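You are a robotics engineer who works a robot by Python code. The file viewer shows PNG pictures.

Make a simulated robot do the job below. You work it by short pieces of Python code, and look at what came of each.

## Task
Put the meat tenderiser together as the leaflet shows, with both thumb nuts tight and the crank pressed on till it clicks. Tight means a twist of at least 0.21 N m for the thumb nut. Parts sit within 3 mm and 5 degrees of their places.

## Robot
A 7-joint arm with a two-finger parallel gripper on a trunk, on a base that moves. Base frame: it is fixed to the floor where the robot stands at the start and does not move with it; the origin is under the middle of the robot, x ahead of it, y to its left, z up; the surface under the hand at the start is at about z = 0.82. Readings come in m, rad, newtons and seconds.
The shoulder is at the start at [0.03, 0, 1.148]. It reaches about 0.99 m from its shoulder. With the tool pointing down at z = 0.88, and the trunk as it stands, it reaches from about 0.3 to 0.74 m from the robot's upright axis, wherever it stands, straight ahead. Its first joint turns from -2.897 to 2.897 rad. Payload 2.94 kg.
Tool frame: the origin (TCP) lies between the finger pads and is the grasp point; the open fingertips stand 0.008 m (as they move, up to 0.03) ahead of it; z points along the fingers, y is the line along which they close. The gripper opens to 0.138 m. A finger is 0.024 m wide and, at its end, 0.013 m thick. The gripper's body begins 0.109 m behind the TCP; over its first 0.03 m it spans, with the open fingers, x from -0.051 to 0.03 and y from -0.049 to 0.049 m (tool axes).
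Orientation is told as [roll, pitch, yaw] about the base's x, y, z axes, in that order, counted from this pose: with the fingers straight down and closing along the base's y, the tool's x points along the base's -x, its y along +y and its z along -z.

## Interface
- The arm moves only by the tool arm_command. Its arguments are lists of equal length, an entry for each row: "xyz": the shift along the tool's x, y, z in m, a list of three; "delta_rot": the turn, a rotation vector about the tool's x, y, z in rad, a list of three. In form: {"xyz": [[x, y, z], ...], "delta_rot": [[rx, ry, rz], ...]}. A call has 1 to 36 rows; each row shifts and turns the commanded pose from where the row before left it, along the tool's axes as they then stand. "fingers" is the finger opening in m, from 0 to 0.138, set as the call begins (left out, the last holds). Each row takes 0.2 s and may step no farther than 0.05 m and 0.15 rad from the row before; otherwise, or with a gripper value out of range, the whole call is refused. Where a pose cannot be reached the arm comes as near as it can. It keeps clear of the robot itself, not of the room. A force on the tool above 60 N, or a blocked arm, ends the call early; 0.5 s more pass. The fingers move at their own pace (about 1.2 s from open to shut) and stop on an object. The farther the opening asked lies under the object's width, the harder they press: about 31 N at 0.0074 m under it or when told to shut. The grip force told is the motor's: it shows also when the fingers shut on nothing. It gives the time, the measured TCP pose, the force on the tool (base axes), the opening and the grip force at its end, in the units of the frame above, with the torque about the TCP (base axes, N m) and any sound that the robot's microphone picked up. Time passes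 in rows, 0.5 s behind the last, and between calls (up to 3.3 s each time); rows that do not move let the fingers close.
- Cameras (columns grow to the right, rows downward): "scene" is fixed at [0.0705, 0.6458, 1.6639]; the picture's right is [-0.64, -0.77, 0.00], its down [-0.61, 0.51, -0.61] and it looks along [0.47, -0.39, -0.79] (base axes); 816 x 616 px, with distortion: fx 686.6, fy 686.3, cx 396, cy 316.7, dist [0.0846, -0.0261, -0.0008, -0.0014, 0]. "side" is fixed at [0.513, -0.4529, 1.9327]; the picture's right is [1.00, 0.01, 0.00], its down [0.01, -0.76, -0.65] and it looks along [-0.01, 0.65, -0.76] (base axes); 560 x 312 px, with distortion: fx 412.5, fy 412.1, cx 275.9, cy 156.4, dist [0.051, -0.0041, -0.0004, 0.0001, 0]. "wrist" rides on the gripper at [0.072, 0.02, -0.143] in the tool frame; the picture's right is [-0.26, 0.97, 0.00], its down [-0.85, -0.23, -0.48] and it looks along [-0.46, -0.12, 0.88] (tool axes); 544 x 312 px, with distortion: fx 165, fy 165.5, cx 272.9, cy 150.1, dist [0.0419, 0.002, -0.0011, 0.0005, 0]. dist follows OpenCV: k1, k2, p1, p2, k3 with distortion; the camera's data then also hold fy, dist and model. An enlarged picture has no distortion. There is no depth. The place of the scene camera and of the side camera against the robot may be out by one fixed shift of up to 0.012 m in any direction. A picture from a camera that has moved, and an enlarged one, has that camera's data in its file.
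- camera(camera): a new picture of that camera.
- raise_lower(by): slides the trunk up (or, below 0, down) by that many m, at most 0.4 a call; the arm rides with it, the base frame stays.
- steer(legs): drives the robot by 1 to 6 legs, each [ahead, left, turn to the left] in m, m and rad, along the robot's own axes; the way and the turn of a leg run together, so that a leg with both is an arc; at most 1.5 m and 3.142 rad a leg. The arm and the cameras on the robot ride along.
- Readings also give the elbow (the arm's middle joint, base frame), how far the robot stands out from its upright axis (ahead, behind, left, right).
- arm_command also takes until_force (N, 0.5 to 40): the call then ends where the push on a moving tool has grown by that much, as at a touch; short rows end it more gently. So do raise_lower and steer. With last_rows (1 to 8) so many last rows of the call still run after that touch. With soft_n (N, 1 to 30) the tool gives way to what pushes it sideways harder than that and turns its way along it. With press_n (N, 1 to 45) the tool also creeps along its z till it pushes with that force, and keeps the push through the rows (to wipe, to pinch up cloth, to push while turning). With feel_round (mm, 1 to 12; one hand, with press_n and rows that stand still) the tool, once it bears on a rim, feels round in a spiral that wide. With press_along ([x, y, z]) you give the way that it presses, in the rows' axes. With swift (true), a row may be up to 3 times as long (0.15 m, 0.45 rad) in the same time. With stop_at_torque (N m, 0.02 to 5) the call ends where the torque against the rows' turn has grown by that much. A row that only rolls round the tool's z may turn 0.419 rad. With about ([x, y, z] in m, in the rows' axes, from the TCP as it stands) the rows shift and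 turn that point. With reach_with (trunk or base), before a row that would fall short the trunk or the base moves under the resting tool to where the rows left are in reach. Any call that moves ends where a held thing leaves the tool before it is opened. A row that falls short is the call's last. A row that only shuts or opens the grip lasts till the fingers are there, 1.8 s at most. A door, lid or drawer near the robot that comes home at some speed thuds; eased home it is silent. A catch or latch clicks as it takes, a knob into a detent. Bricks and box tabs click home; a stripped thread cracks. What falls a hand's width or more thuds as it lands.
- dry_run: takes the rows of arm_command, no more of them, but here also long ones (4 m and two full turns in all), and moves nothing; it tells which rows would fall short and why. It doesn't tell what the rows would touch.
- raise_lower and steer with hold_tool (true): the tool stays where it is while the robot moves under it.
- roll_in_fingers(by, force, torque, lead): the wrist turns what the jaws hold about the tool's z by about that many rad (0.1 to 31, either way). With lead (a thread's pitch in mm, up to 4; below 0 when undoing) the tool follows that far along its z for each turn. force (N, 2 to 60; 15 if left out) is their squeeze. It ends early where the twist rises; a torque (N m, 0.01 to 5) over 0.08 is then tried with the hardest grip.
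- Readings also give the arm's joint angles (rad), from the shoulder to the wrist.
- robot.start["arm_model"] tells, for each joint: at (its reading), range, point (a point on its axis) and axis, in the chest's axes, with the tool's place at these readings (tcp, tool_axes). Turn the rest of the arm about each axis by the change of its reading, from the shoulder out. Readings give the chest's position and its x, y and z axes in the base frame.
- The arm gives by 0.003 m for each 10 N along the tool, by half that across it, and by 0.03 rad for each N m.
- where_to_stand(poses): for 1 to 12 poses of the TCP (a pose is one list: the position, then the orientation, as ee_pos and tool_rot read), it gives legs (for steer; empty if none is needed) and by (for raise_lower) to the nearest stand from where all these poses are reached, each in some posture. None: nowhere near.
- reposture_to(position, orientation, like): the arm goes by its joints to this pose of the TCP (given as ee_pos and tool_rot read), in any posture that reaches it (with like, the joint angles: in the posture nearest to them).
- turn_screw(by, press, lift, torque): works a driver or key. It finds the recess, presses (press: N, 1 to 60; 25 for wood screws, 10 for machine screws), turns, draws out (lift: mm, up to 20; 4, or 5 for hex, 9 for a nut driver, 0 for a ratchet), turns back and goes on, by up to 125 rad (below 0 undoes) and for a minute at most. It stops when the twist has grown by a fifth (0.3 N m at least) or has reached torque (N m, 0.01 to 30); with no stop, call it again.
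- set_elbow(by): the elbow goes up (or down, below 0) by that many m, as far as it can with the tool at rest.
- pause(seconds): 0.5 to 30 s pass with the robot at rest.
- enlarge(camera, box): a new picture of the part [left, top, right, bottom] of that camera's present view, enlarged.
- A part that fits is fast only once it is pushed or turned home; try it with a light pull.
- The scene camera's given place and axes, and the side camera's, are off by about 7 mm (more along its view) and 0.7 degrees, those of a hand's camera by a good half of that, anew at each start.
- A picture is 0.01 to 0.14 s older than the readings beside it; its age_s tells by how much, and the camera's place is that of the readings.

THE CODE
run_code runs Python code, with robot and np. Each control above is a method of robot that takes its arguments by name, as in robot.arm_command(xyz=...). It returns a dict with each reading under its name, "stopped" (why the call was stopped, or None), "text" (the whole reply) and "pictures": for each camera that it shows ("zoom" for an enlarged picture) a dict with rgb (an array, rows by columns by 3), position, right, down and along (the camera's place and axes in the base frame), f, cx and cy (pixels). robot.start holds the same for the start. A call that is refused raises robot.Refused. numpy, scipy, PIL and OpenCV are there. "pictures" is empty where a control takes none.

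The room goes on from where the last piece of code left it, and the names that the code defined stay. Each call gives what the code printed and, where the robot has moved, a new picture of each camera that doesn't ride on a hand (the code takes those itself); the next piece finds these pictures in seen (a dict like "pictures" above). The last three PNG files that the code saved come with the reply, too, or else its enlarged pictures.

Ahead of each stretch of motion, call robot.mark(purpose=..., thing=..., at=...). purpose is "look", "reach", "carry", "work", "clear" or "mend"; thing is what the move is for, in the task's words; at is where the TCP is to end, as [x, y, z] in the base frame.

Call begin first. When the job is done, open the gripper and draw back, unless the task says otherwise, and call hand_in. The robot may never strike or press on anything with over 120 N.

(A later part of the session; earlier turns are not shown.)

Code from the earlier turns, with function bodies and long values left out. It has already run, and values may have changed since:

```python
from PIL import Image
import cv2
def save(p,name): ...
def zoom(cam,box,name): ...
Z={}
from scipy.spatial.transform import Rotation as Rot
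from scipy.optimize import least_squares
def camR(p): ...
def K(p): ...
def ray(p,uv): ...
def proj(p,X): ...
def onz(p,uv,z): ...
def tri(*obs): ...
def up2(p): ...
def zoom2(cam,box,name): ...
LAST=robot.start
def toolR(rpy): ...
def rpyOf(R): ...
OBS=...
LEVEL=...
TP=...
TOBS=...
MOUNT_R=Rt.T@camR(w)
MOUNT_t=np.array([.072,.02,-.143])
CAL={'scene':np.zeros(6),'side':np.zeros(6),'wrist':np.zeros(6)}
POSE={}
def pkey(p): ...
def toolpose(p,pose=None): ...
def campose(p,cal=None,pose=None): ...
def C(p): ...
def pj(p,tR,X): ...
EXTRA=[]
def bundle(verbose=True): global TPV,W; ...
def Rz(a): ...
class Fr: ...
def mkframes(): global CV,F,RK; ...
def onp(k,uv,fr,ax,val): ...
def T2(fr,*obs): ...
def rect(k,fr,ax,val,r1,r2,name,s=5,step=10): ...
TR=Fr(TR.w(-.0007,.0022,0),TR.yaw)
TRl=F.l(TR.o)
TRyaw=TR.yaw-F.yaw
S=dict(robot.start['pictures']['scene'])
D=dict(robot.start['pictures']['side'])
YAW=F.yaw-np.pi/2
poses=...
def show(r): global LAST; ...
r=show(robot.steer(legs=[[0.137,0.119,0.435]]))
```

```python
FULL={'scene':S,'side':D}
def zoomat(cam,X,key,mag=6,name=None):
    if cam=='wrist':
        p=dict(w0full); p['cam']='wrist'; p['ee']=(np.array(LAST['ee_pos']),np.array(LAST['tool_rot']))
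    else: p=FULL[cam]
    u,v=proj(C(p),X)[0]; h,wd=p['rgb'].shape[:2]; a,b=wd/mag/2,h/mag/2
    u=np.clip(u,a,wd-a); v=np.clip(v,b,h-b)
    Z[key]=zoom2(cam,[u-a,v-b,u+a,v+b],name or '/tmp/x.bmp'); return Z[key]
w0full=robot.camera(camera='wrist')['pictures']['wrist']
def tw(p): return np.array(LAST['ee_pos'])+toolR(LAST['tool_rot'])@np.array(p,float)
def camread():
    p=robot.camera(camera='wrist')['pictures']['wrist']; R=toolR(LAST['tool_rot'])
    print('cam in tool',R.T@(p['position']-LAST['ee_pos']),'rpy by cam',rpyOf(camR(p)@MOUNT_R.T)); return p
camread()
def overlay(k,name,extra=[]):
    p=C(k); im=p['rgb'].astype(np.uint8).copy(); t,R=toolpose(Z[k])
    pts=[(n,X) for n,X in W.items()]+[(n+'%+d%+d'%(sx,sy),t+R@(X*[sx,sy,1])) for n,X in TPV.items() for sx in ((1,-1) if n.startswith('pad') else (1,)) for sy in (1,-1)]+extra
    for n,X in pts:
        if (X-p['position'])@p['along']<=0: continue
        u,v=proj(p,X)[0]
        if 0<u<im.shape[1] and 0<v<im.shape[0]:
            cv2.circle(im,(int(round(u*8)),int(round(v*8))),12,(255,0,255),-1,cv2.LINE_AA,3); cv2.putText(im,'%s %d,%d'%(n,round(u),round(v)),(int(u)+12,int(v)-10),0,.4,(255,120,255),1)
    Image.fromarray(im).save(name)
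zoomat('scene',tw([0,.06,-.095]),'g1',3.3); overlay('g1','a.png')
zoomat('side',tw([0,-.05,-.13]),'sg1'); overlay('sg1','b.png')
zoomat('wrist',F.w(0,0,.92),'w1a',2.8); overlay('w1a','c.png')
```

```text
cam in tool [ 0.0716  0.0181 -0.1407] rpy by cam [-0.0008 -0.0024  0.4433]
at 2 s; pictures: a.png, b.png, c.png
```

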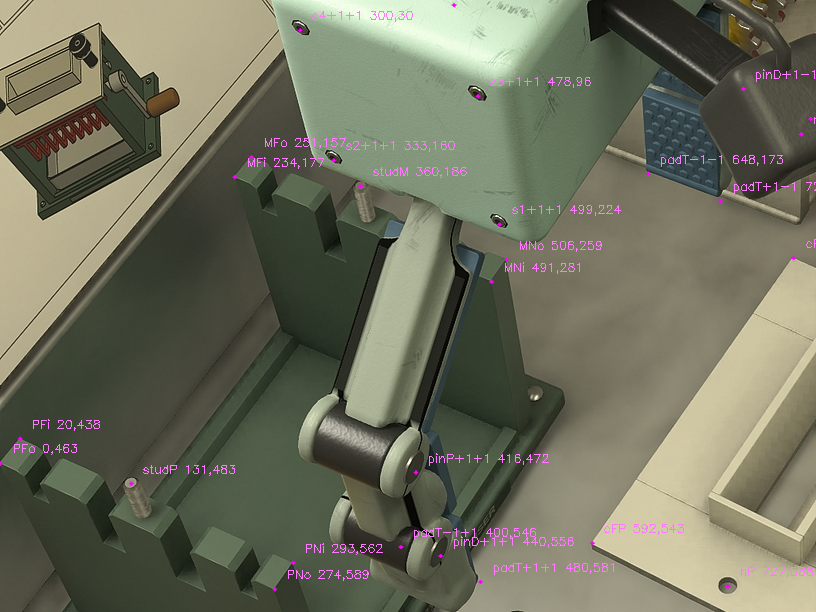

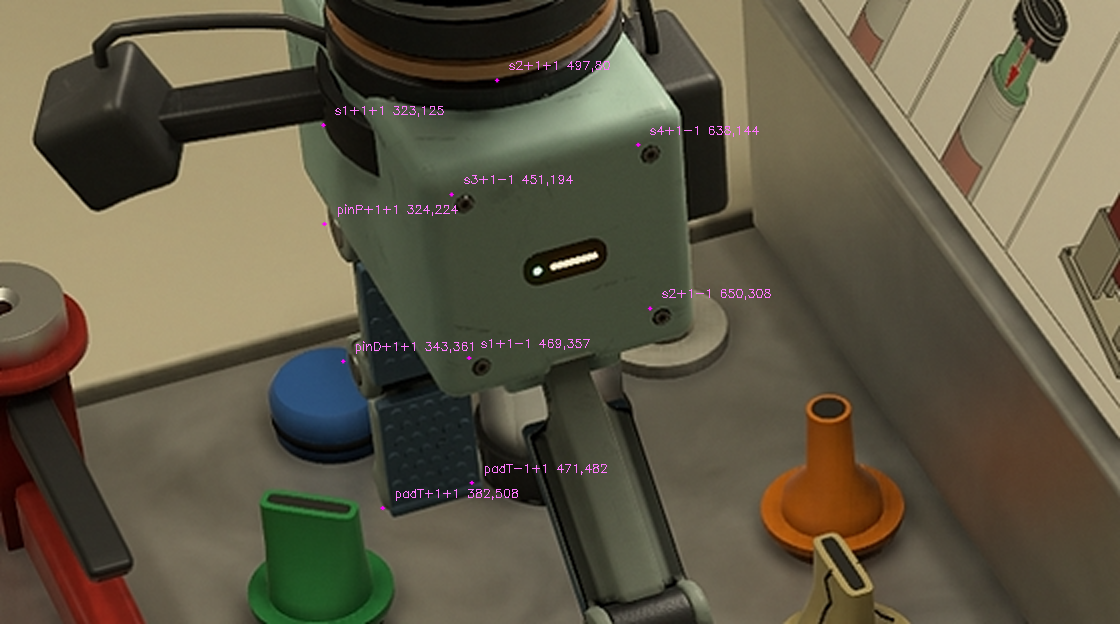

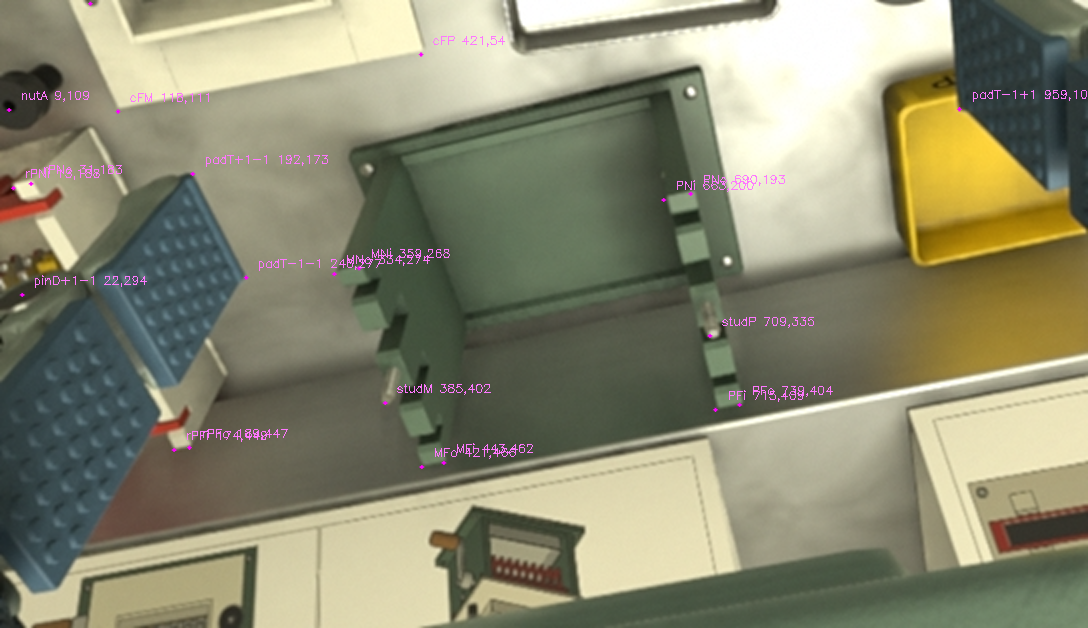

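```python
AM=robot.start['arm_model']
def fk(r):
    q=np.array(r['joint angles'])-AM['at']; R=np.eye(3); t=np.zeros(3)
    for qi,p,a in zip(q,AM['point'],AM['axis']):
        a=np.array(a)/np.linalg.norm(a); Ri=Rot.from_rotvec(a*qi).as_matrix(); t=t+R@(np.array(p)-Ri@p); R=R@Ri
    Cx=np.array(r['chest axes']).T
    return np.array(r['chest position'])+Cx@(t+R@AM['tcp']), Cx@R@np.array(AM['tool_axes']).T
r=robot.camera(camera='wrist'); print(r.keys(), r['text'])
for i in range(3): print(robot.camera(camera='wrist')['pictures']['wrist']['position'])
for i in range(2):
    r=show(robot.pause(seconds=0.5)); print(r['t'],r['ee_pos'],r['tool_rot'],fk(r)[0],rpyOf(fk(r)[1]),r['chest position'],r['joint angles']); print(camread()['position'])
```

```text
dict_keys(['stopped', 'text', 'taken', 'pictures']) taken
[0.3148 0.4574 1.2857]
[0.3148 0.4574 1.2857]
[0.3148 0.4574 1.2857]
F [-183.3   59.  1144.4] rot [ 0.    0.06 25.5 ] f(F) [-0.1  0.2  0.1] tq [ 0.04 -0.01  0.01] w 0.1382 0.2 stop None
{'mean force': [0.19, -0.07, -0.07]}
2.3 [0.3899, 0.4708, 1.1444] [0.0, 0.001, 0.445] [0.3877 0.4718 1.1449] [ 0.0015 -0.0005  0.4445] [0.1034, 0.1455, 1.149] [-0.66, 0.087, -0.236, 1.836, 0.023, 1.22, 0.417]
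cam in tool [ 0.0717  0.0209 -0.1415] rpy by cam [-0.0014 -0.0014  0.4437]
[0.3163 0.4589 1.286 ]
F [-183.2   59.2 1144.4] rot [ 0.    0.06 25.5 ] f(F) [-0.1  0.  -0.1] tq [0.01 0.02 0.01] w 0.1382 0.1 stop None
{'mean force': [-0.1, -0.27, 0.01]}
2.8 [0.3899, 0.471, 1.1444] [0.0, 0.001, 0.445] [0.3877 0.4719 1.1449] [ 0.0015 -0.0005  0.4446] [0.1035, 0.1456, 1.149] [-0.66, 0.087, -0.236, 1.836, 0.023, 1.22, 0.417]
cam in tool [ 0.0717  0.0209 -0.1415] rpy by cam [-0.0014 -0.0013  0.4439]
[0.3163 0.459  1.286 ]
at 3 s; pictures: scene, side
```

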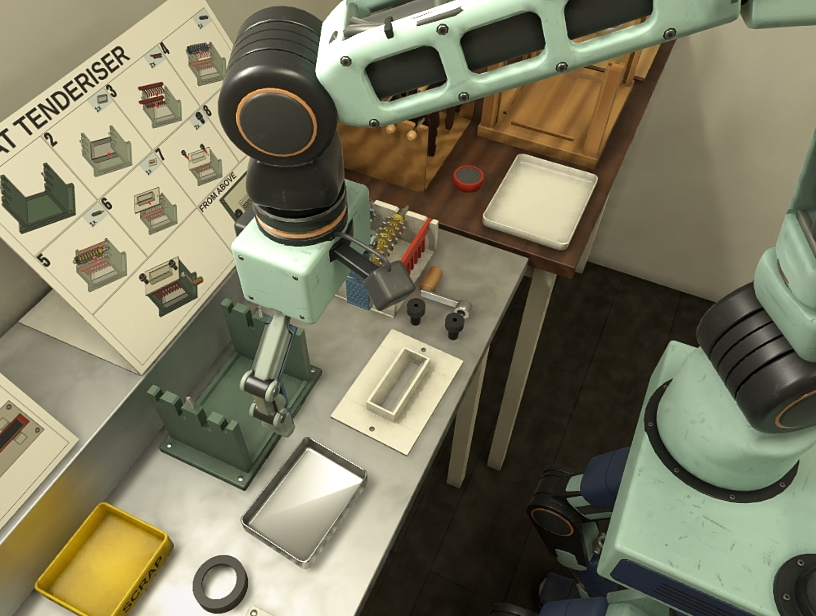

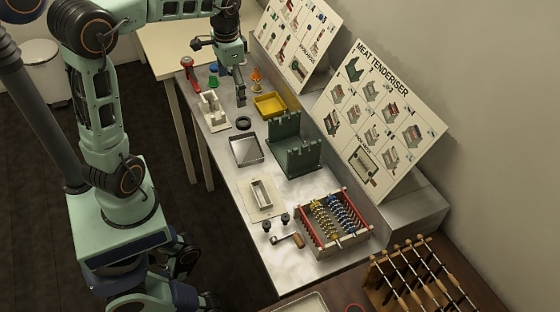

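```python
def fuse(r,wp=None,verbose=False):
    p=wp or robot.camera(camera='wrist')['pictures']['wrist']
    Rc=camR(p)@MOUNT_R.T; tf,Rf=fk(r); Re=toolR(r['tool_rot'])
    Rm=Rot.from_matrix([Rc,Rf,Re]).mean().as_matrix()
    tc=p['position']-Rm@MOUNT_t
    if verbose: print(' ee/cam/fk',*[np.round(F.l(x)*1000,1) for x in (r['ee_pos'],tc,tf)],*[np.round(rpyOf(x),4) for x in (Re,Rc,Rf)])
    return (np.array(r['ee_pos'])+tc+tf)/3, rpyOf(Rm)
e0=fuse(robot.start,Z['w0a'],True)
for k in Z:
    if abs(Z[k]['ee'][0][1]-.1714)<1e-6: Z[k]['ee']=e0
def show(r):
    global LAST,RAW
    RAW=r; LAST=dict(r); LAST['ee_pos'],LAST['tool_rot']=fuse(r); p=LAST['ee_pos']
    print('t',r['t'],'F',np.round(F.l(p)*1000,1),'rot',np.round(np.degrees(LAST['tool_rot']),2),'f(F)',np.round(np.array(r['wrist_force'])@F.R,1),'tq',np.round(np.array(r['wrist_torque'])@F.R,2),'w',r['grip_width'],r['finger_force'],'stop',r['stopped'])
    ex={k:v for k,v in r.items() if k not in robot.start}
    if ex: print('   ',ex)
    return r
show(r); fuse(r,None,True)
zoomat('scene',tw([0,.06,-.095]),'g1',3.3,'a.png')
zoomat('side',tw([0,-.05,-.13]),'sg1',6,'b.png')
zoomat('wrist',F.w(0,0,.94),'w1a',5.5,'c.png')
```

```text
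ee/cam/fk [-303.  -215.6 1143.4] [-303.4 -213.9 1143. ] [-302.5 -215.  1144.1] [ 0.    -0.001 -0.001] [-0.    -0.001 -0.001] [ 0.0015 -0.0005 -0.0001]
t 2.8 F [-183.6   60.  1144.1] rot [ 0.   -0.02 25.47] f(F) [-0.1  0.  -0.1] tq [0.01 0.02 0.01] w 0.1382 0.1 stop None
    {'mean force': [-0.1, -0.27, 0.01]}
 ee/cam/fk [-183.2   59.2 1144.4] [-182.8   60.  1143. ] [-184.8   60.9 1144.9] [-0.     0.001  0.445] [-0.0014 -0.0013  0.4439] [ 0.0015 -0.0005  0.4446]
at 3 s; pictures: a.png, b.png, c.png
```

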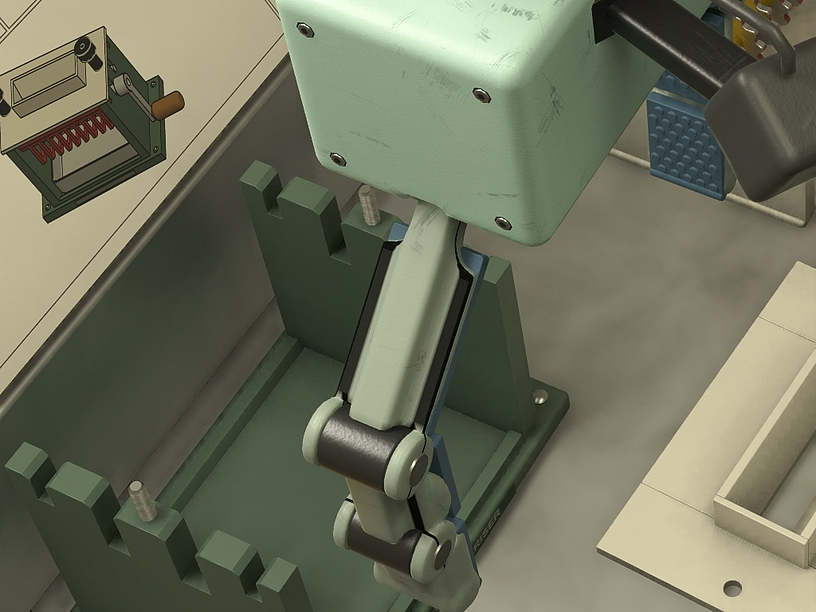

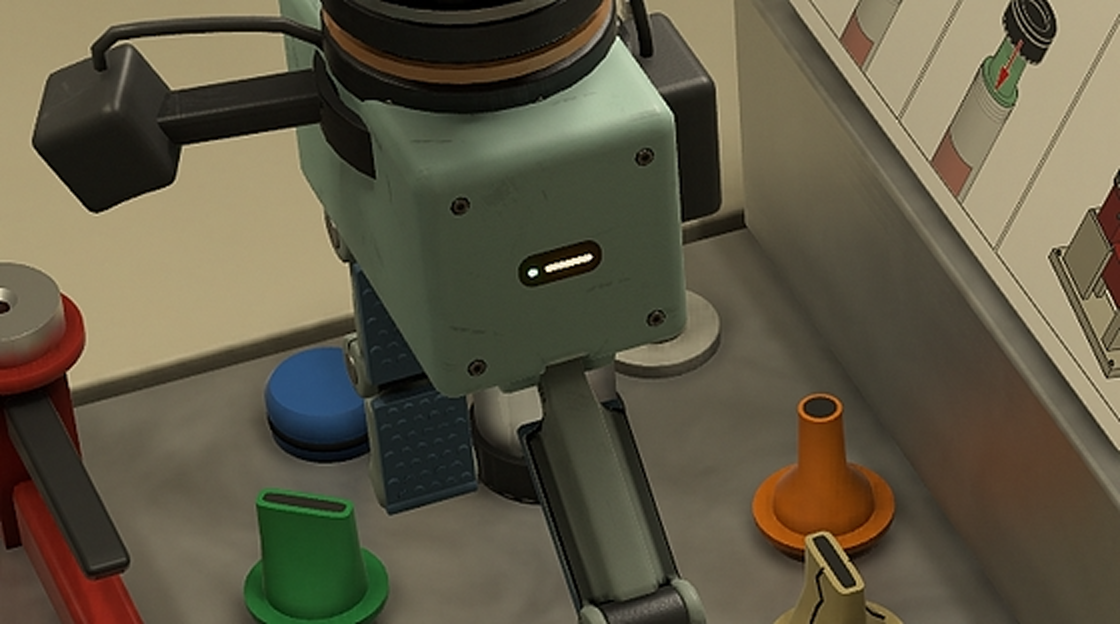

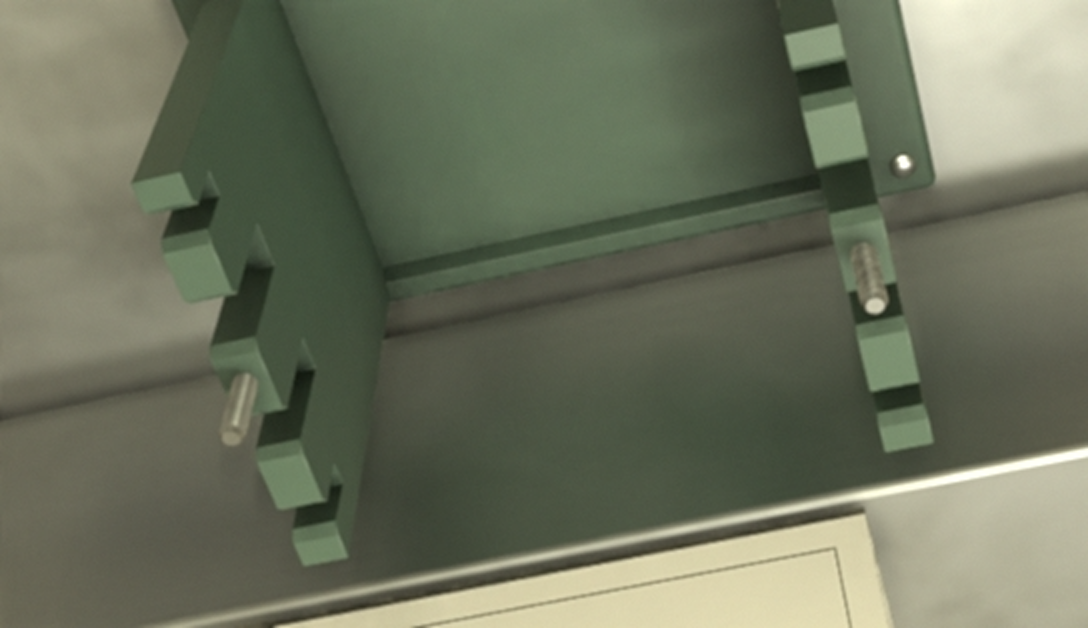

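```python
zoomat('wrist',CV.w(0,0,.82),'w1b',6,'a.png')
zoomat('wrist',F.w(-.14,-.25,.85),'w1c',6,'b.png')
```

```text
at 3 s; pictures: a.png, b.png
```

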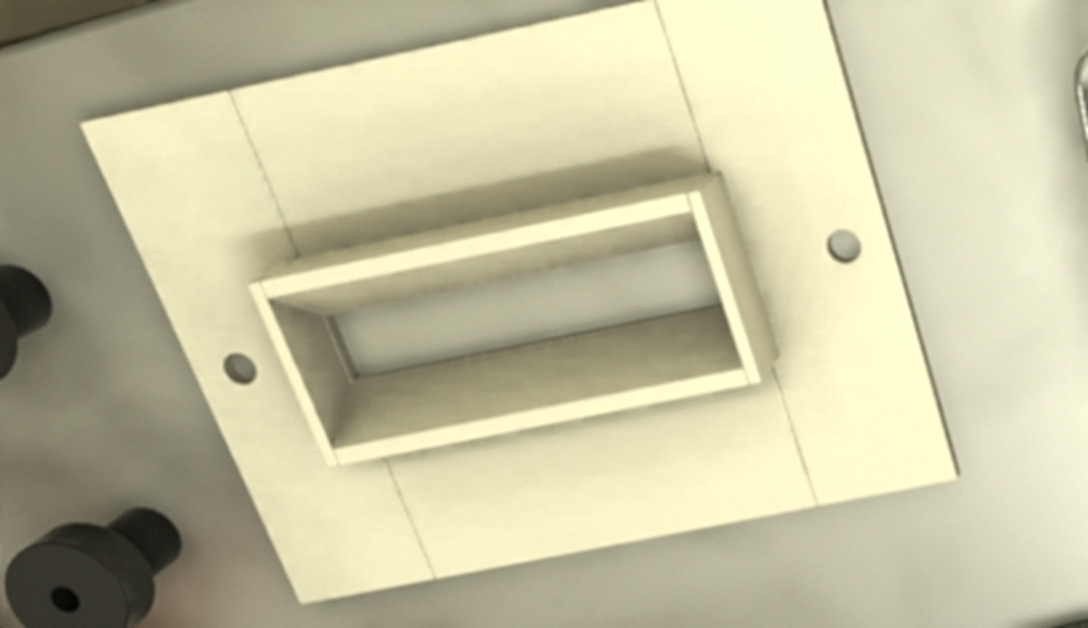

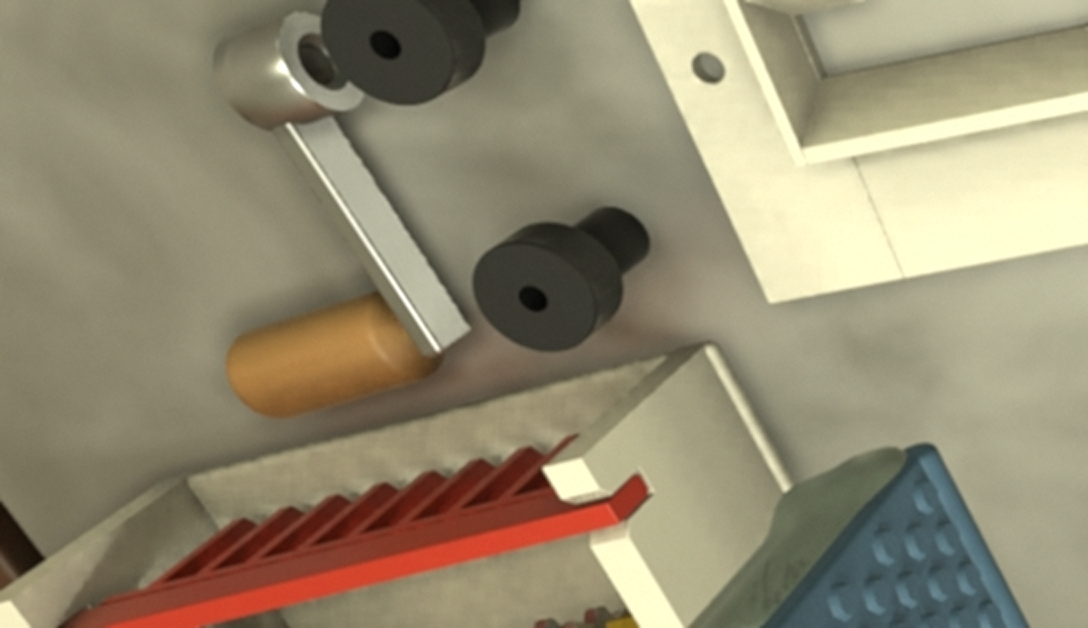

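```python
def add(k,d):
    for n,uv in d.items(): OBS.setdefault(n,[]).append((k,)+tuple(uv))
add('w1a',dict(MNo=(132,184),MNi=(180,174),MFo=(305,564),MFi=(348,557),PNi=(784,35),PNo=(838,24),PFi=(885,451),PFo=(934,442),studM=(230,438),studP=(875,305)))
add('w1b',dict(cNM=(80,124),cFM=(302,603),cFP=(956,477),hM=(240,368),hP=(843.5,246),nutA=(65,599)))
add('w1c',dict(nutA=(533,298),nutB=(385,44.5),rPNi=(542,467),rPNo=(583,458)))
OBS['cFP']=[o for o in OBS['cFP'] if o[0]!='w0a']; OBS['rMNi']=[('rack',728,203),('srack2',422,507),('w0c',265,329)]
TOBS+=[('s1',(1,1),'g1',503,223.5),('s2',(1,1),'g1',338,159.5),('s3',(1,1),'g1',481.5,95),('s4',(1,1),'g1',305,30),('pinP',(1,1),'g1',419,470),('pinD',(1,1),'g1',443,553),
('padT',(-1,-1),'g1',651,174),('padT',(1,-1),'g1',725,201),
('s1',(1,-1),'sg1',477,368),('s2',(1,-1),'sg1',655.5,318),('s3',(1,-1),'sg1',460,205.5),('s4',(1,-1),'sg1',644,157),('padT',(1,1),'sg1',388,515),('padT',(-1,1),'sg1',478,490)]
import inspect
PSIG=np.r_[[.0007]*3,[.001]*3]
def bundle(verbose=True):
    global W,TPV
    wn=list(OBS); tn=list(TP)
    pics=sorted({o[0] for v in OBS.values() for o in v}|{o[2] for o in TOBS})
    pk=sorted({pkey(Z[k]) for k in pics})
    x0=np.concatenate([CAL['scene'],CAL['side'],CAL['wrist']]+[POSE.get(k,np.zeros(6)) for k in pk]+[tri(*[(C(o[0]),o[1:3]) for o in OBS[n]])[0] for n in wn]+[TPV.get(n,TP[n][0]) for n in tn])
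    def unpack(x):
        cal={'scene':x[:6],'side':x[6:12],'wrist':x[12:18]}; i=18
        pose={k:x[i+6*j:i+6*j+6] for j,k in enumerate(pk)}; i+=6*len(pk)
        Wd={n:x[i+3*j:i+3*j+3] for j,n in enumerate(wn)}; i+=3*len(wn)
        T={n:x[i+3*j:i+3*j+3] for j,n in enumerate(tn)}
        return cal,pose,Wd,T
    def res(x,show=False):
        cal,pose,Wd,T=unpack(x); r=[]
        cp={k:campose(Z[k],cal,pose) for k in pics}; tp={k:toolpose(Z[k],pose) for k in pics}
        for n in wn:
            for o in OBS[n]:
                e=pj(Z[o[0]],cp[o[0]],Wd[n])-o[1:3]; r.append(e/1.0)
                if show and np.abs(e).max()>2: print(n,o[0],e)
        for n,s,k,u,v in TOBS:
            t,R=tp[k]; e=pj(Z[k],cp[k],t+R@(T[n]*[s[0],s[1],1]))-[u,v]; r.append(e/(2.5 if Z[k]['cam']=='wrist' or n.startswith('pad') else 1.))
            if show and np.abs(e).max()>2: print(n,s,k,e)
        for c in ('scene','side'): r.append(cal[c]/np.r_[[.008]*3,[.01]*3])
        r.append(cal['wrist']/np.r_[[.003]*3,[.006]*3])
        for k in pk: r.append(pose[k]/PSIG)
        for n in tn: r.append((T[n]-TP[n][0])/TP[n][1])
        for g in LEVEL:
            z=np.array([Wd[n][2] for n in g]); r.append((z-z.mean())/.0001)
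        for f in EXTRA: r.append(np.atleast_1d(f(Wd,T)))
        return np.concatenate(r)
    s=least_squares(res,x0,x_scale=1e-3,loss='soft_l1',f_scale=2.)
    cal,pose,W,TPV=unpack(s.x); CAL.update(cal); POSE.update(pose)
    cov=np.linalg.inv(s.jac.T@s.jac); sd=unpack(np.sqrt(np.diag(cov)))
    if verbose:
        res(s.x,True); print('cost',s.cost,len(s.fun)-len(s.x))
        for c in CAL: print(c,CAL[c],sd[0][c])
        for k in pk: print(np.array(k),pose[k])
    return sd
sd=bundle(); mkframes()
for n in ['studM','studP','PNo','MFo','nutA','nutB','hM','rPNo']: print(n,F.l(W[n]),sd[2][n])
for n in TPV: print(n,TPV[n])
TR=Fr(F.w(TRl),F.yaw+TRyaw)
Image.fromarray(np.hstack([rect(k,TR,2,W['hM'][2]+.021,(-60,60),(-80,80),None,4) for k in ('tray','stray','w0t')])).save('c.png')
print('leaflet top', T2(F,(S,0,136),(D,361,41)))
```

```text
MNi w1a [ 0.2843 -2.1185]
rPFi rack [-2.1801 -0.3227]
padT (1, -1) w0f1 [-2.3917 -1.2148]
padT (1, -1) g1 [-2.5526 -0.0557]
cost 48.848638830172604 200
scene [ 0.0074  0.0006 -0.0129 -0.0085 -0.      0.0084] [0.0012 0.0013 0.0018 0.0011 0.0011 0.0012]
side [ 0.0092 -0.0023  0.0031 -0.0102 -0.0032 -0.0052] [0.0018 0.0024 0.0027 0.001  0.0015 0.0012]
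wrist [-0.0019 -0.0004 -0.0029  0.0033  0.0072  0.0013] [0.0004 0.0002 0.0011 0.0009 0.0013 0.001 ]
[ 0.3892  0.4716  1.1441  0.     -0.0003  0.4445] [ 0.0001 -0.0001 -0.0003  0.0008  0.     -0.0002]
[ 0.3969  0.1721  1.1435  0.0005 -0.0008 -0.0007] [-0.0002  0.0001  0.0004 -0.0003  0.0006  0.0001]
F [0.5801 0.4952 0.    ] 24.985804461227577
RK [0.6904 0.1987 0.    ] 24.94189845503969
CV [0.4719 0.3097 0.    ] 21.491887235215298
studM [ 0.0002 -0.0752  0.9625] [0.001  0.0007 0.0015]
studP [0.0002 0.0751 0.9625] [0.0009 0.0009 0.0015]
PNo [-0.0599  0.0808  0.9425] [0.0008 0.0009 0.0015]
MFo [ 0.0597 -0.0808  0.9425] [0.0012 0.0008 0.0015]
nutA [-0.1469 -0.2432  0.8578] [0.0009 0.0007 0.0017]
nutB [-0.2092 -0.2428  0.8578] [0.0008 0.0007 0.0017]
hM [-0.181  -0.1972  0.8226] [0.0008 0.0007 0.0017]
rPNo [-0.115  -0.2342  0.8834] [0.0009 0.0007 0.0016]
pinD [ 0.0134  0.0828 -0.0282]
pinP [ 0.0132  0.0839 -0.068 ]
padT [0.012  0.0693 0.0084]
s1 [ 0.0203  0.0475 -0.1211]
s2 [-0.0218  0.0475 -0.121 ]
s3 [ 0.0202  0.0474 -0.1632]
s4 [-0.0218  0.0476 -0.1632]
leaflet top (array([ 205. ,    6.1, 1216.2]), 7.77)
at 3 s; pictures: c.png
```

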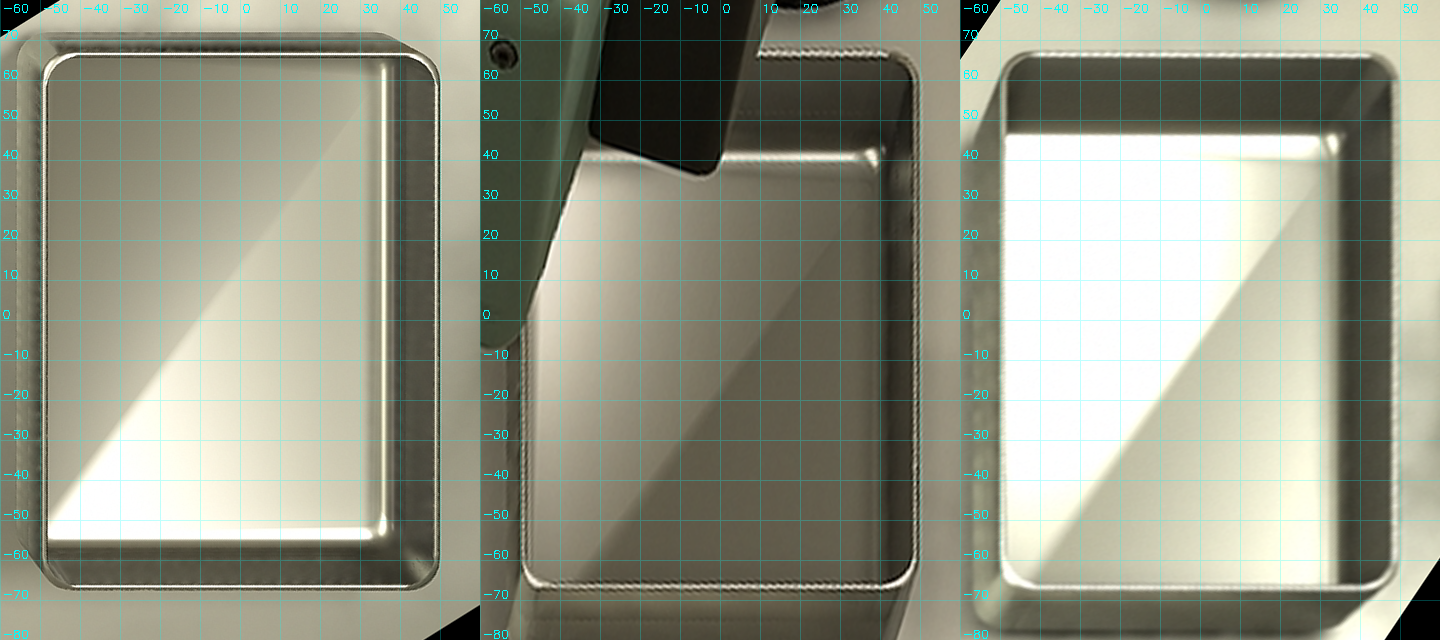

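```python
from scipy.spatial.transform import Slerp
CUR=[LAST['ee_pos'].copy(),toolR(LAST['tool_rot'])]
def Ry_(yaw): return toolR([0,0,yaw])
def plan(pts,R1=None,v=0.2,blend=0.03,rot=(0,1),acc=0.5,start=None):
    p0,Ra=start or CUR; R1=Ra if R1 is None else R1
    P=[np.array(p0)]+[np.array(p,float) for p in pts]; Q=[P[0]]
    for i in range(1,len(P)-1):
        a=P[i-1]-P[i]; b=P[i+1]-P[i]; la,lb=np.linalg.norm(a),np.linalg.norm(b)
        d=min(blend,la*(.95 if i==1 else .5),lb*(.95 if i==len(P)-2 else .5))
        A=P[i]+a/la*d;B=P[i]+b/lb*d
        Q+=[(1-t)**2*A+2*t*(1-t)*P[i]+t*t*B for t in np.linspace(0,1,12)]
    Q=np.array(Q+[P[-1]]); s=np.r_[0,np.cumsum(np.linalg.norm(np.diff(Q,axis=0),axis=1))]; L=max(s[-1],1e-9)
    rv=Rot.from_matrix(Ra.T@R1).as_rotvec()
    n=max(1,int(np.ceil((L/v+min(v/acc,np.sqrt(L/acc)))/0.2)))
    while True:
        k=np.arange(n)+.5; wgt=np.minimum(1,np.minimum(k,n-k)/2.); u=np.cumsum(wgt)/wgt.sum()
        pos=np.stack([np.interp(u*L,s,Q[:,i]) for i in range(3)],1)
        ur=np.clip((u-rot[0])/(rot[1]-rot[0]),0,1)
        if np.linalg.norm(rv)*np.diff(np.r_[0,ur]).max()<0.145 and L*np.diff(np.r_[0,u]).max()<0.049: break
        n+=1
    return [(p,Ra@Rot.from_rotvec(rv*x).as_matrix()) for p,x in zip(pos,ur)]
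def rows(poses,start=None):
    p,R=start or CUR; xyz=[];dr=[]
    for q,Q in poses:
        xyz.append([float(x) for x in R.T@(q-p)]); dr.append([float(x) for x in Rot.from_matrix(R.T@Q).as_rotvec()]); p,R=q,Q
    return dict(xyz=xyz,delta_rot=dr)
def run(poses,**kw):
    r=show(robot.arm_command(**rows(poses),**kw))
    if r['stopped'] is None and not any(k in kw for k in('press_n','soft_n')):
        CUR[:]=[poses[-1][0].copy(),poses[-1][1].copy()]
        print('   meas-cmd',np.round((LAST['ee_pos']-CUR[0])@F.R*1000,1),np.round(Rot.from_matrix(toolR(LAST['tool_rot'])@CUR[1].T).as_rotvec()@F.R*1000,1))
    else:
        CUR[:]=[LAST['ee_pos'].copy(),toolR(LAST['tool_rot'])]
    return r
def go(pts,R1=None,v=0.2,blend=0.03,rot=(0,1),**kw): return run(plan(pts,R1,v,blend,rot),**kw)
def grip(wd,n=1): return run([tuple(CUR)]*n,fingers=wd)
YAW=F.yaw-np.pi/2
ps=plan([TR.w(0,0,.95),TR.w(0,0,.885)],Ry_(TR.yaw-np.pi/2),blend=.06)
print(len(ps),robot.dry_run(**rows(ps))['text'])
robot.mark(purpose='reach',thing='tray',at=list(TR.w(0,0,.851)))
r=run(ps,fingers=0.116); fuse(r,None,True); print(r['joint angles'],r['chest position'])
zoomat('scene',tw([0,-.06,-.08]),'g2',4); overlay('g2','a.png')
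zoomat('side',tw([0,-.05,-.09]),'sg2',4.5); overlay('sg2','b.png')
zoomat('wrist',tw([0,0,.0]),'w2a',1.5); overlay('w2a','c.png')
```

```text
14 every row is in reach
t 6.0 F [-144.1   80.6  884. ] rot [ -0.26  -0.03 -71.15] f(F) [-1.2  0.5 -0.7] tq [-0.01  0.02 -0.05] w 0.1161 0.0 stop None
    {"joints allow a turn about the tool's z of": [1.745, -6.109]}
   meas-cmd [ 0.9  0.3 -1. ] [-0.1  4.6  1.2]
 ee/cam/fk [-144.1   80.4  884.2] [-142.5   80.1  883.9] [-145.7   81.3  883.9] [-0.004 -0.001 -1.242] [-0.0046 -0.0007 -1.2418] [-0.0052  0.     -1.2414]
[-0.754, 0.625, -0.382, 1.967, 0.387, 0.625, 1.805] [0.1035, 0.1456, 1.149]
at 6 s; pictures: scene, side, a.png, b.png, c.png
```

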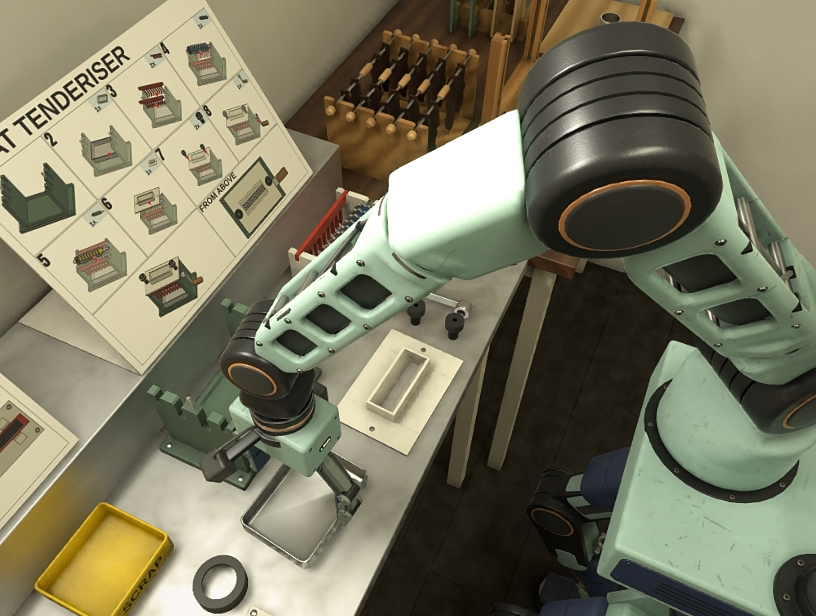

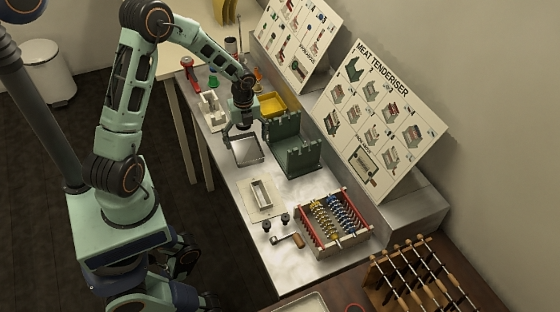

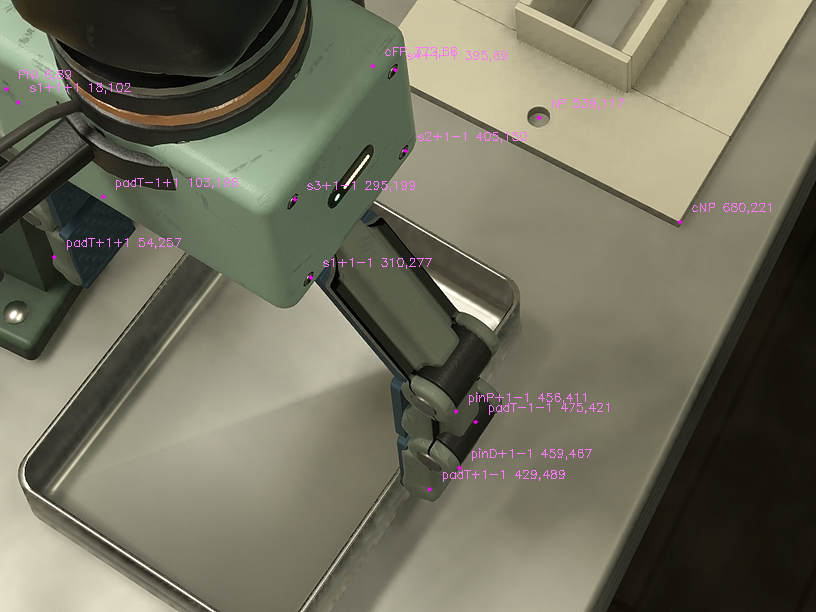

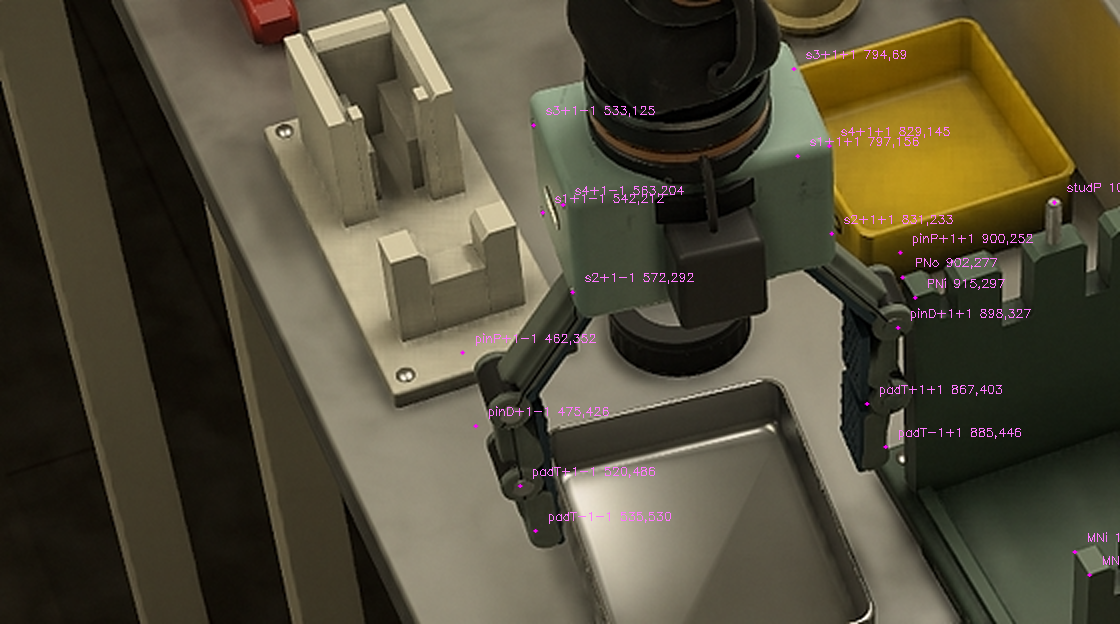

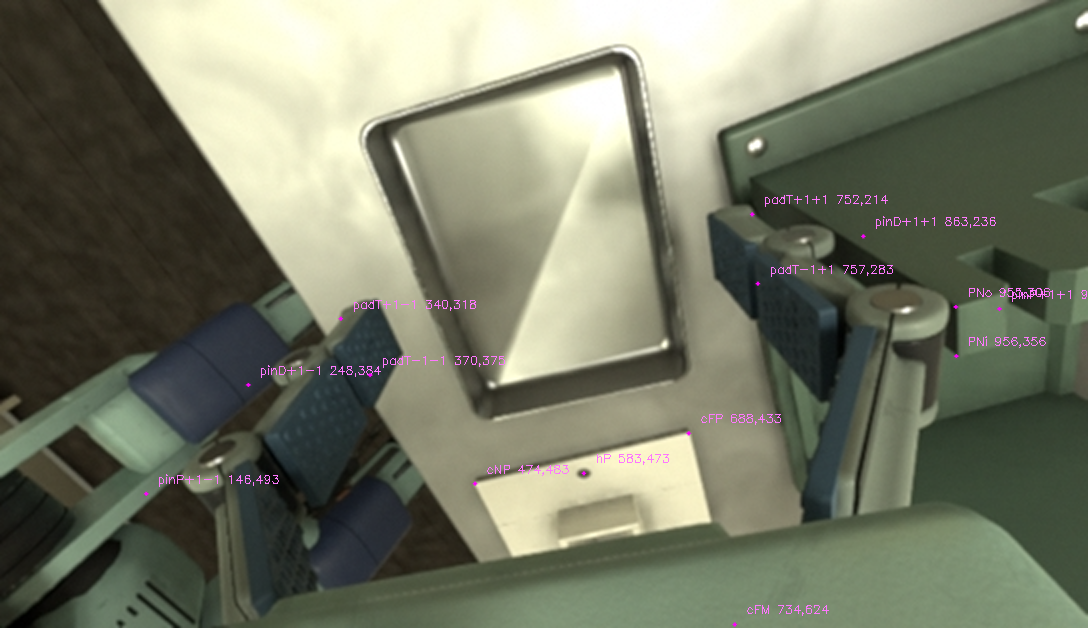

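```python
def intool(k,uv,ax,val):
    o,v=ray(C(k),uv); t,R=toolpose(Z[k]); o=R.T@(o-t); v=R.T@v; return o+v*(val-o[ax])/v[ax]
print(intool('w2a',(896,299),0,.0132),intool('w2a',(215,452),0,.0132),TPV['pinP'])
zoomat('wrist',F.w(-.03,.075,.93),'w2b',3.2,'a.png')
zoomat('wrist',CV.w(0,.08,.82),'w2c',5,'b.png')
zoomat('scene',tw([0,-.047,-.14]),'g2',6,'c.png')
```

```text
[ 0.0132  0.073  -0.0581] [ 0.0132 -0.0737 -0.0582] [ 0.0132  0.0839 -0.068 ]
at 6 s; pictures: a.png, b.png, c.png
```

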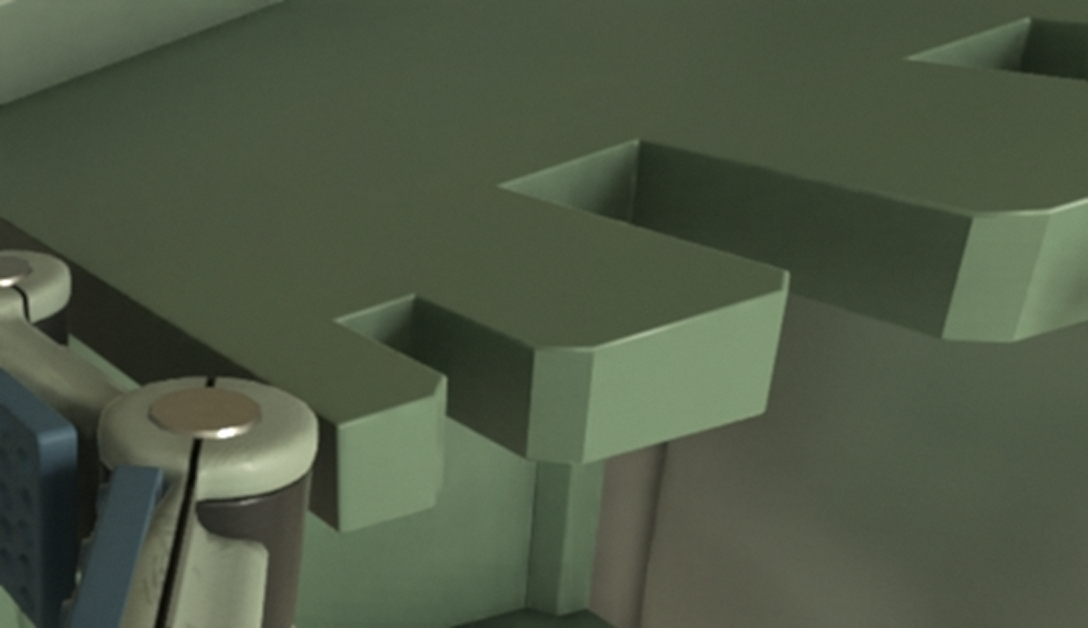

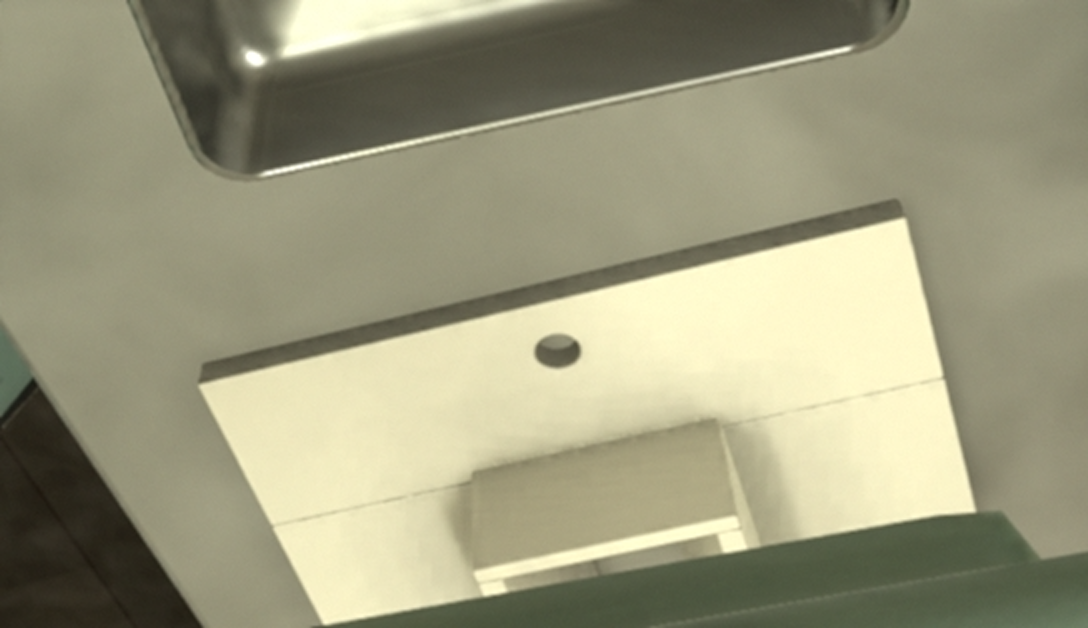

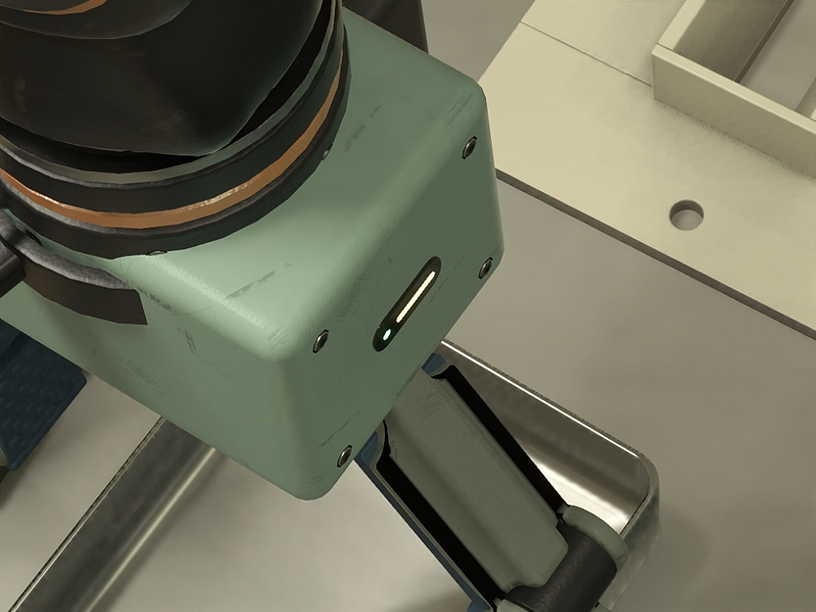

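```python
add('w2b',dict(PNo=(338,423),PNi=(339,531)))
add('w2c',dict(cNP=(198,384),cFP=(906,217),hP=(557.5,351)))
TOBS+=[('s1',(1,-1),'g2',345,456),('s2',(1,-1),'g2',486,268),('s3',(1,-1),'g2',321,341),('s4',(1,-1),'g2',469.5,147.5)]
sd=bundle(); mkframes(); TR=Fr(F.w(TRl),F.yaw+TRyaw); YAW=F.yaw-np.pi/2
for n in ['studM','studP','PNo','MFo','nutA','nutB','hM','rPNo']: print(n,F.l(W[n]),sd[2][n])
def tip(wd): return .008+np.sqrt(.065**2-(.0487-(.138-wd)/2)**2)-.043
t,R=toolpose(Z['g2']); print('tool in TR',TR.l(t),Rot.from_matrix(R@CUR[1].T).as_rotvec()@F.R, F.l(t),F.l(CUR[0]))
```

```text
MNi w1a [ 0.2651 -2.1712]
rPFi rack [-2.1889 -0.3094]
padT (1, -1) w0f1 [-2.5582 -1.3724]
padT (1, -1) g0 [-2.277   1.4192]
padT (1, -1) g1 [-3.1174 -0.0052]
cost 52.88872929390563 218
scene [ 0.0071 -0.0005 -0.0127 -0.0074 -0.0003  0.0092] [0.001  0.0008 0.0016 0.0007 0.0008 0.001 ]
side [ 0.0081 -0.0017  0.0037 -0.0108 -0.0044 -0.0052] [0.0015 0.0018 0.0022 0.0009 0.001  0.0012]
wrist [-0.002  -0.0005 -0.0027  0.0029  0.007   0.0012] [0.0003 0.0002 0.0011 0.0008 0.0009 0.001 ]
[ 0.3892  0.4716  1.1441  0.     -0.0003  0.4445] [ 0.0001 -0.0003 -0.0002  0.001   0.      0.0003]
[ 0.3969  0.1721  1.1435  0.0005 -0.0008 -0.0007] [-0.0001  0.0002  0.0004 -0.0004  0.0006  0.0003]
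[ 0.4155  0.5074  0.884  -0.0046 -0.0006 -1.2418] [-0.0001  0.0001 -0.0001 -0.      0.0001 -0.0007]
F [0.5803 0.4953 0.    ] 25.000340493826187
RK [0.6907 0.1989 0.    ] 24.957569101324626
CV [0.4722 0.3098 0.    ] 21.49605226010888
studM [ 0.0001 -0.0752  0.9625] [0.0007 0.0005 0.0012]
studP [0.0001 0.075  0.9625] [0.0006 0.0006 0.0012]
PNo [-0.0599  0.0808  0.9424] [0.0005 0.0005 0.0012]
MFo [ 0.0598 -0.0808  0.9424] [0.0008 0.0006 0.0012]
nutA [-0.1469 -0.2431  0.8576] [0.0006 0.0006 0.0013]
nutB [-0.2091 -0.2428  0.8576] [0.0006 0.0006 0.0013]
hM [-0.1809 -0.1972  0.8224] [0.0006 0.0006 0.0013]
rPNo [-0.1149 -0.2342  0.8832] [0.0006 0.0006 0.0013]
tool in TR [0.0006 0.0005 0.8839] [-0.      0.0047  0.0004] [-0.1443  0.0807  0.8839] [-0.1451  0.0803  0.885 ]
at 6 s; pictures: none, as the robot has not moved
```

```python
CUR[:]=[t,R]
r=go([TR.w(-.0005,0,.852)],Ry_(TR.yaw-np.pi/2),v=.06,fingers=.110)
r=grip(.090)
def mkpic(cam,X,key,mag): return zoomat(cam,X,key,mag)
mkpic('wrist',tw([0,0,.01]),'w3',1.6)
def toolframe():
    return Fr(LAST['ee_pos'],LAST['tool_rot'][2]+np.pi/2)
rect('w3',toolframe(),2,.8434,(-80,80),(-80,80),'a.png',5);
```

```text
t 7.1 F [-145.9   80.2  851.8] rot [  0.48  -0.23 -71.19] f(F) [-0.1 -0.5 -0.3] tq [0.01 0.03 0.01] w 0.11 0.0 stop None
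    {"joints allow a turn about the tool's z of": [1.745, -6.109]}
   meas-cmd [-0.5 -0.1 -0.2] [-4.9 -7.9  0.2]
t 7.9 F [-145.8   80.4  852.4] rot [  0.51  -0.19 -71.19] f(F) [ 0.9 -0.1  0.8] tq [-0.04 -0.01  0.01] w 0.1002 29.4 stop None
    {'mean force': [0.02, 0.02, 0.47], "joints allow a turn about the tool's z of": [1.745, -6.109]}
   meas-cmd [-0.4  0.1  0.4] [-4.3 -8.6  0.2]
at 8 s; pictures: scene, side, a.png
```

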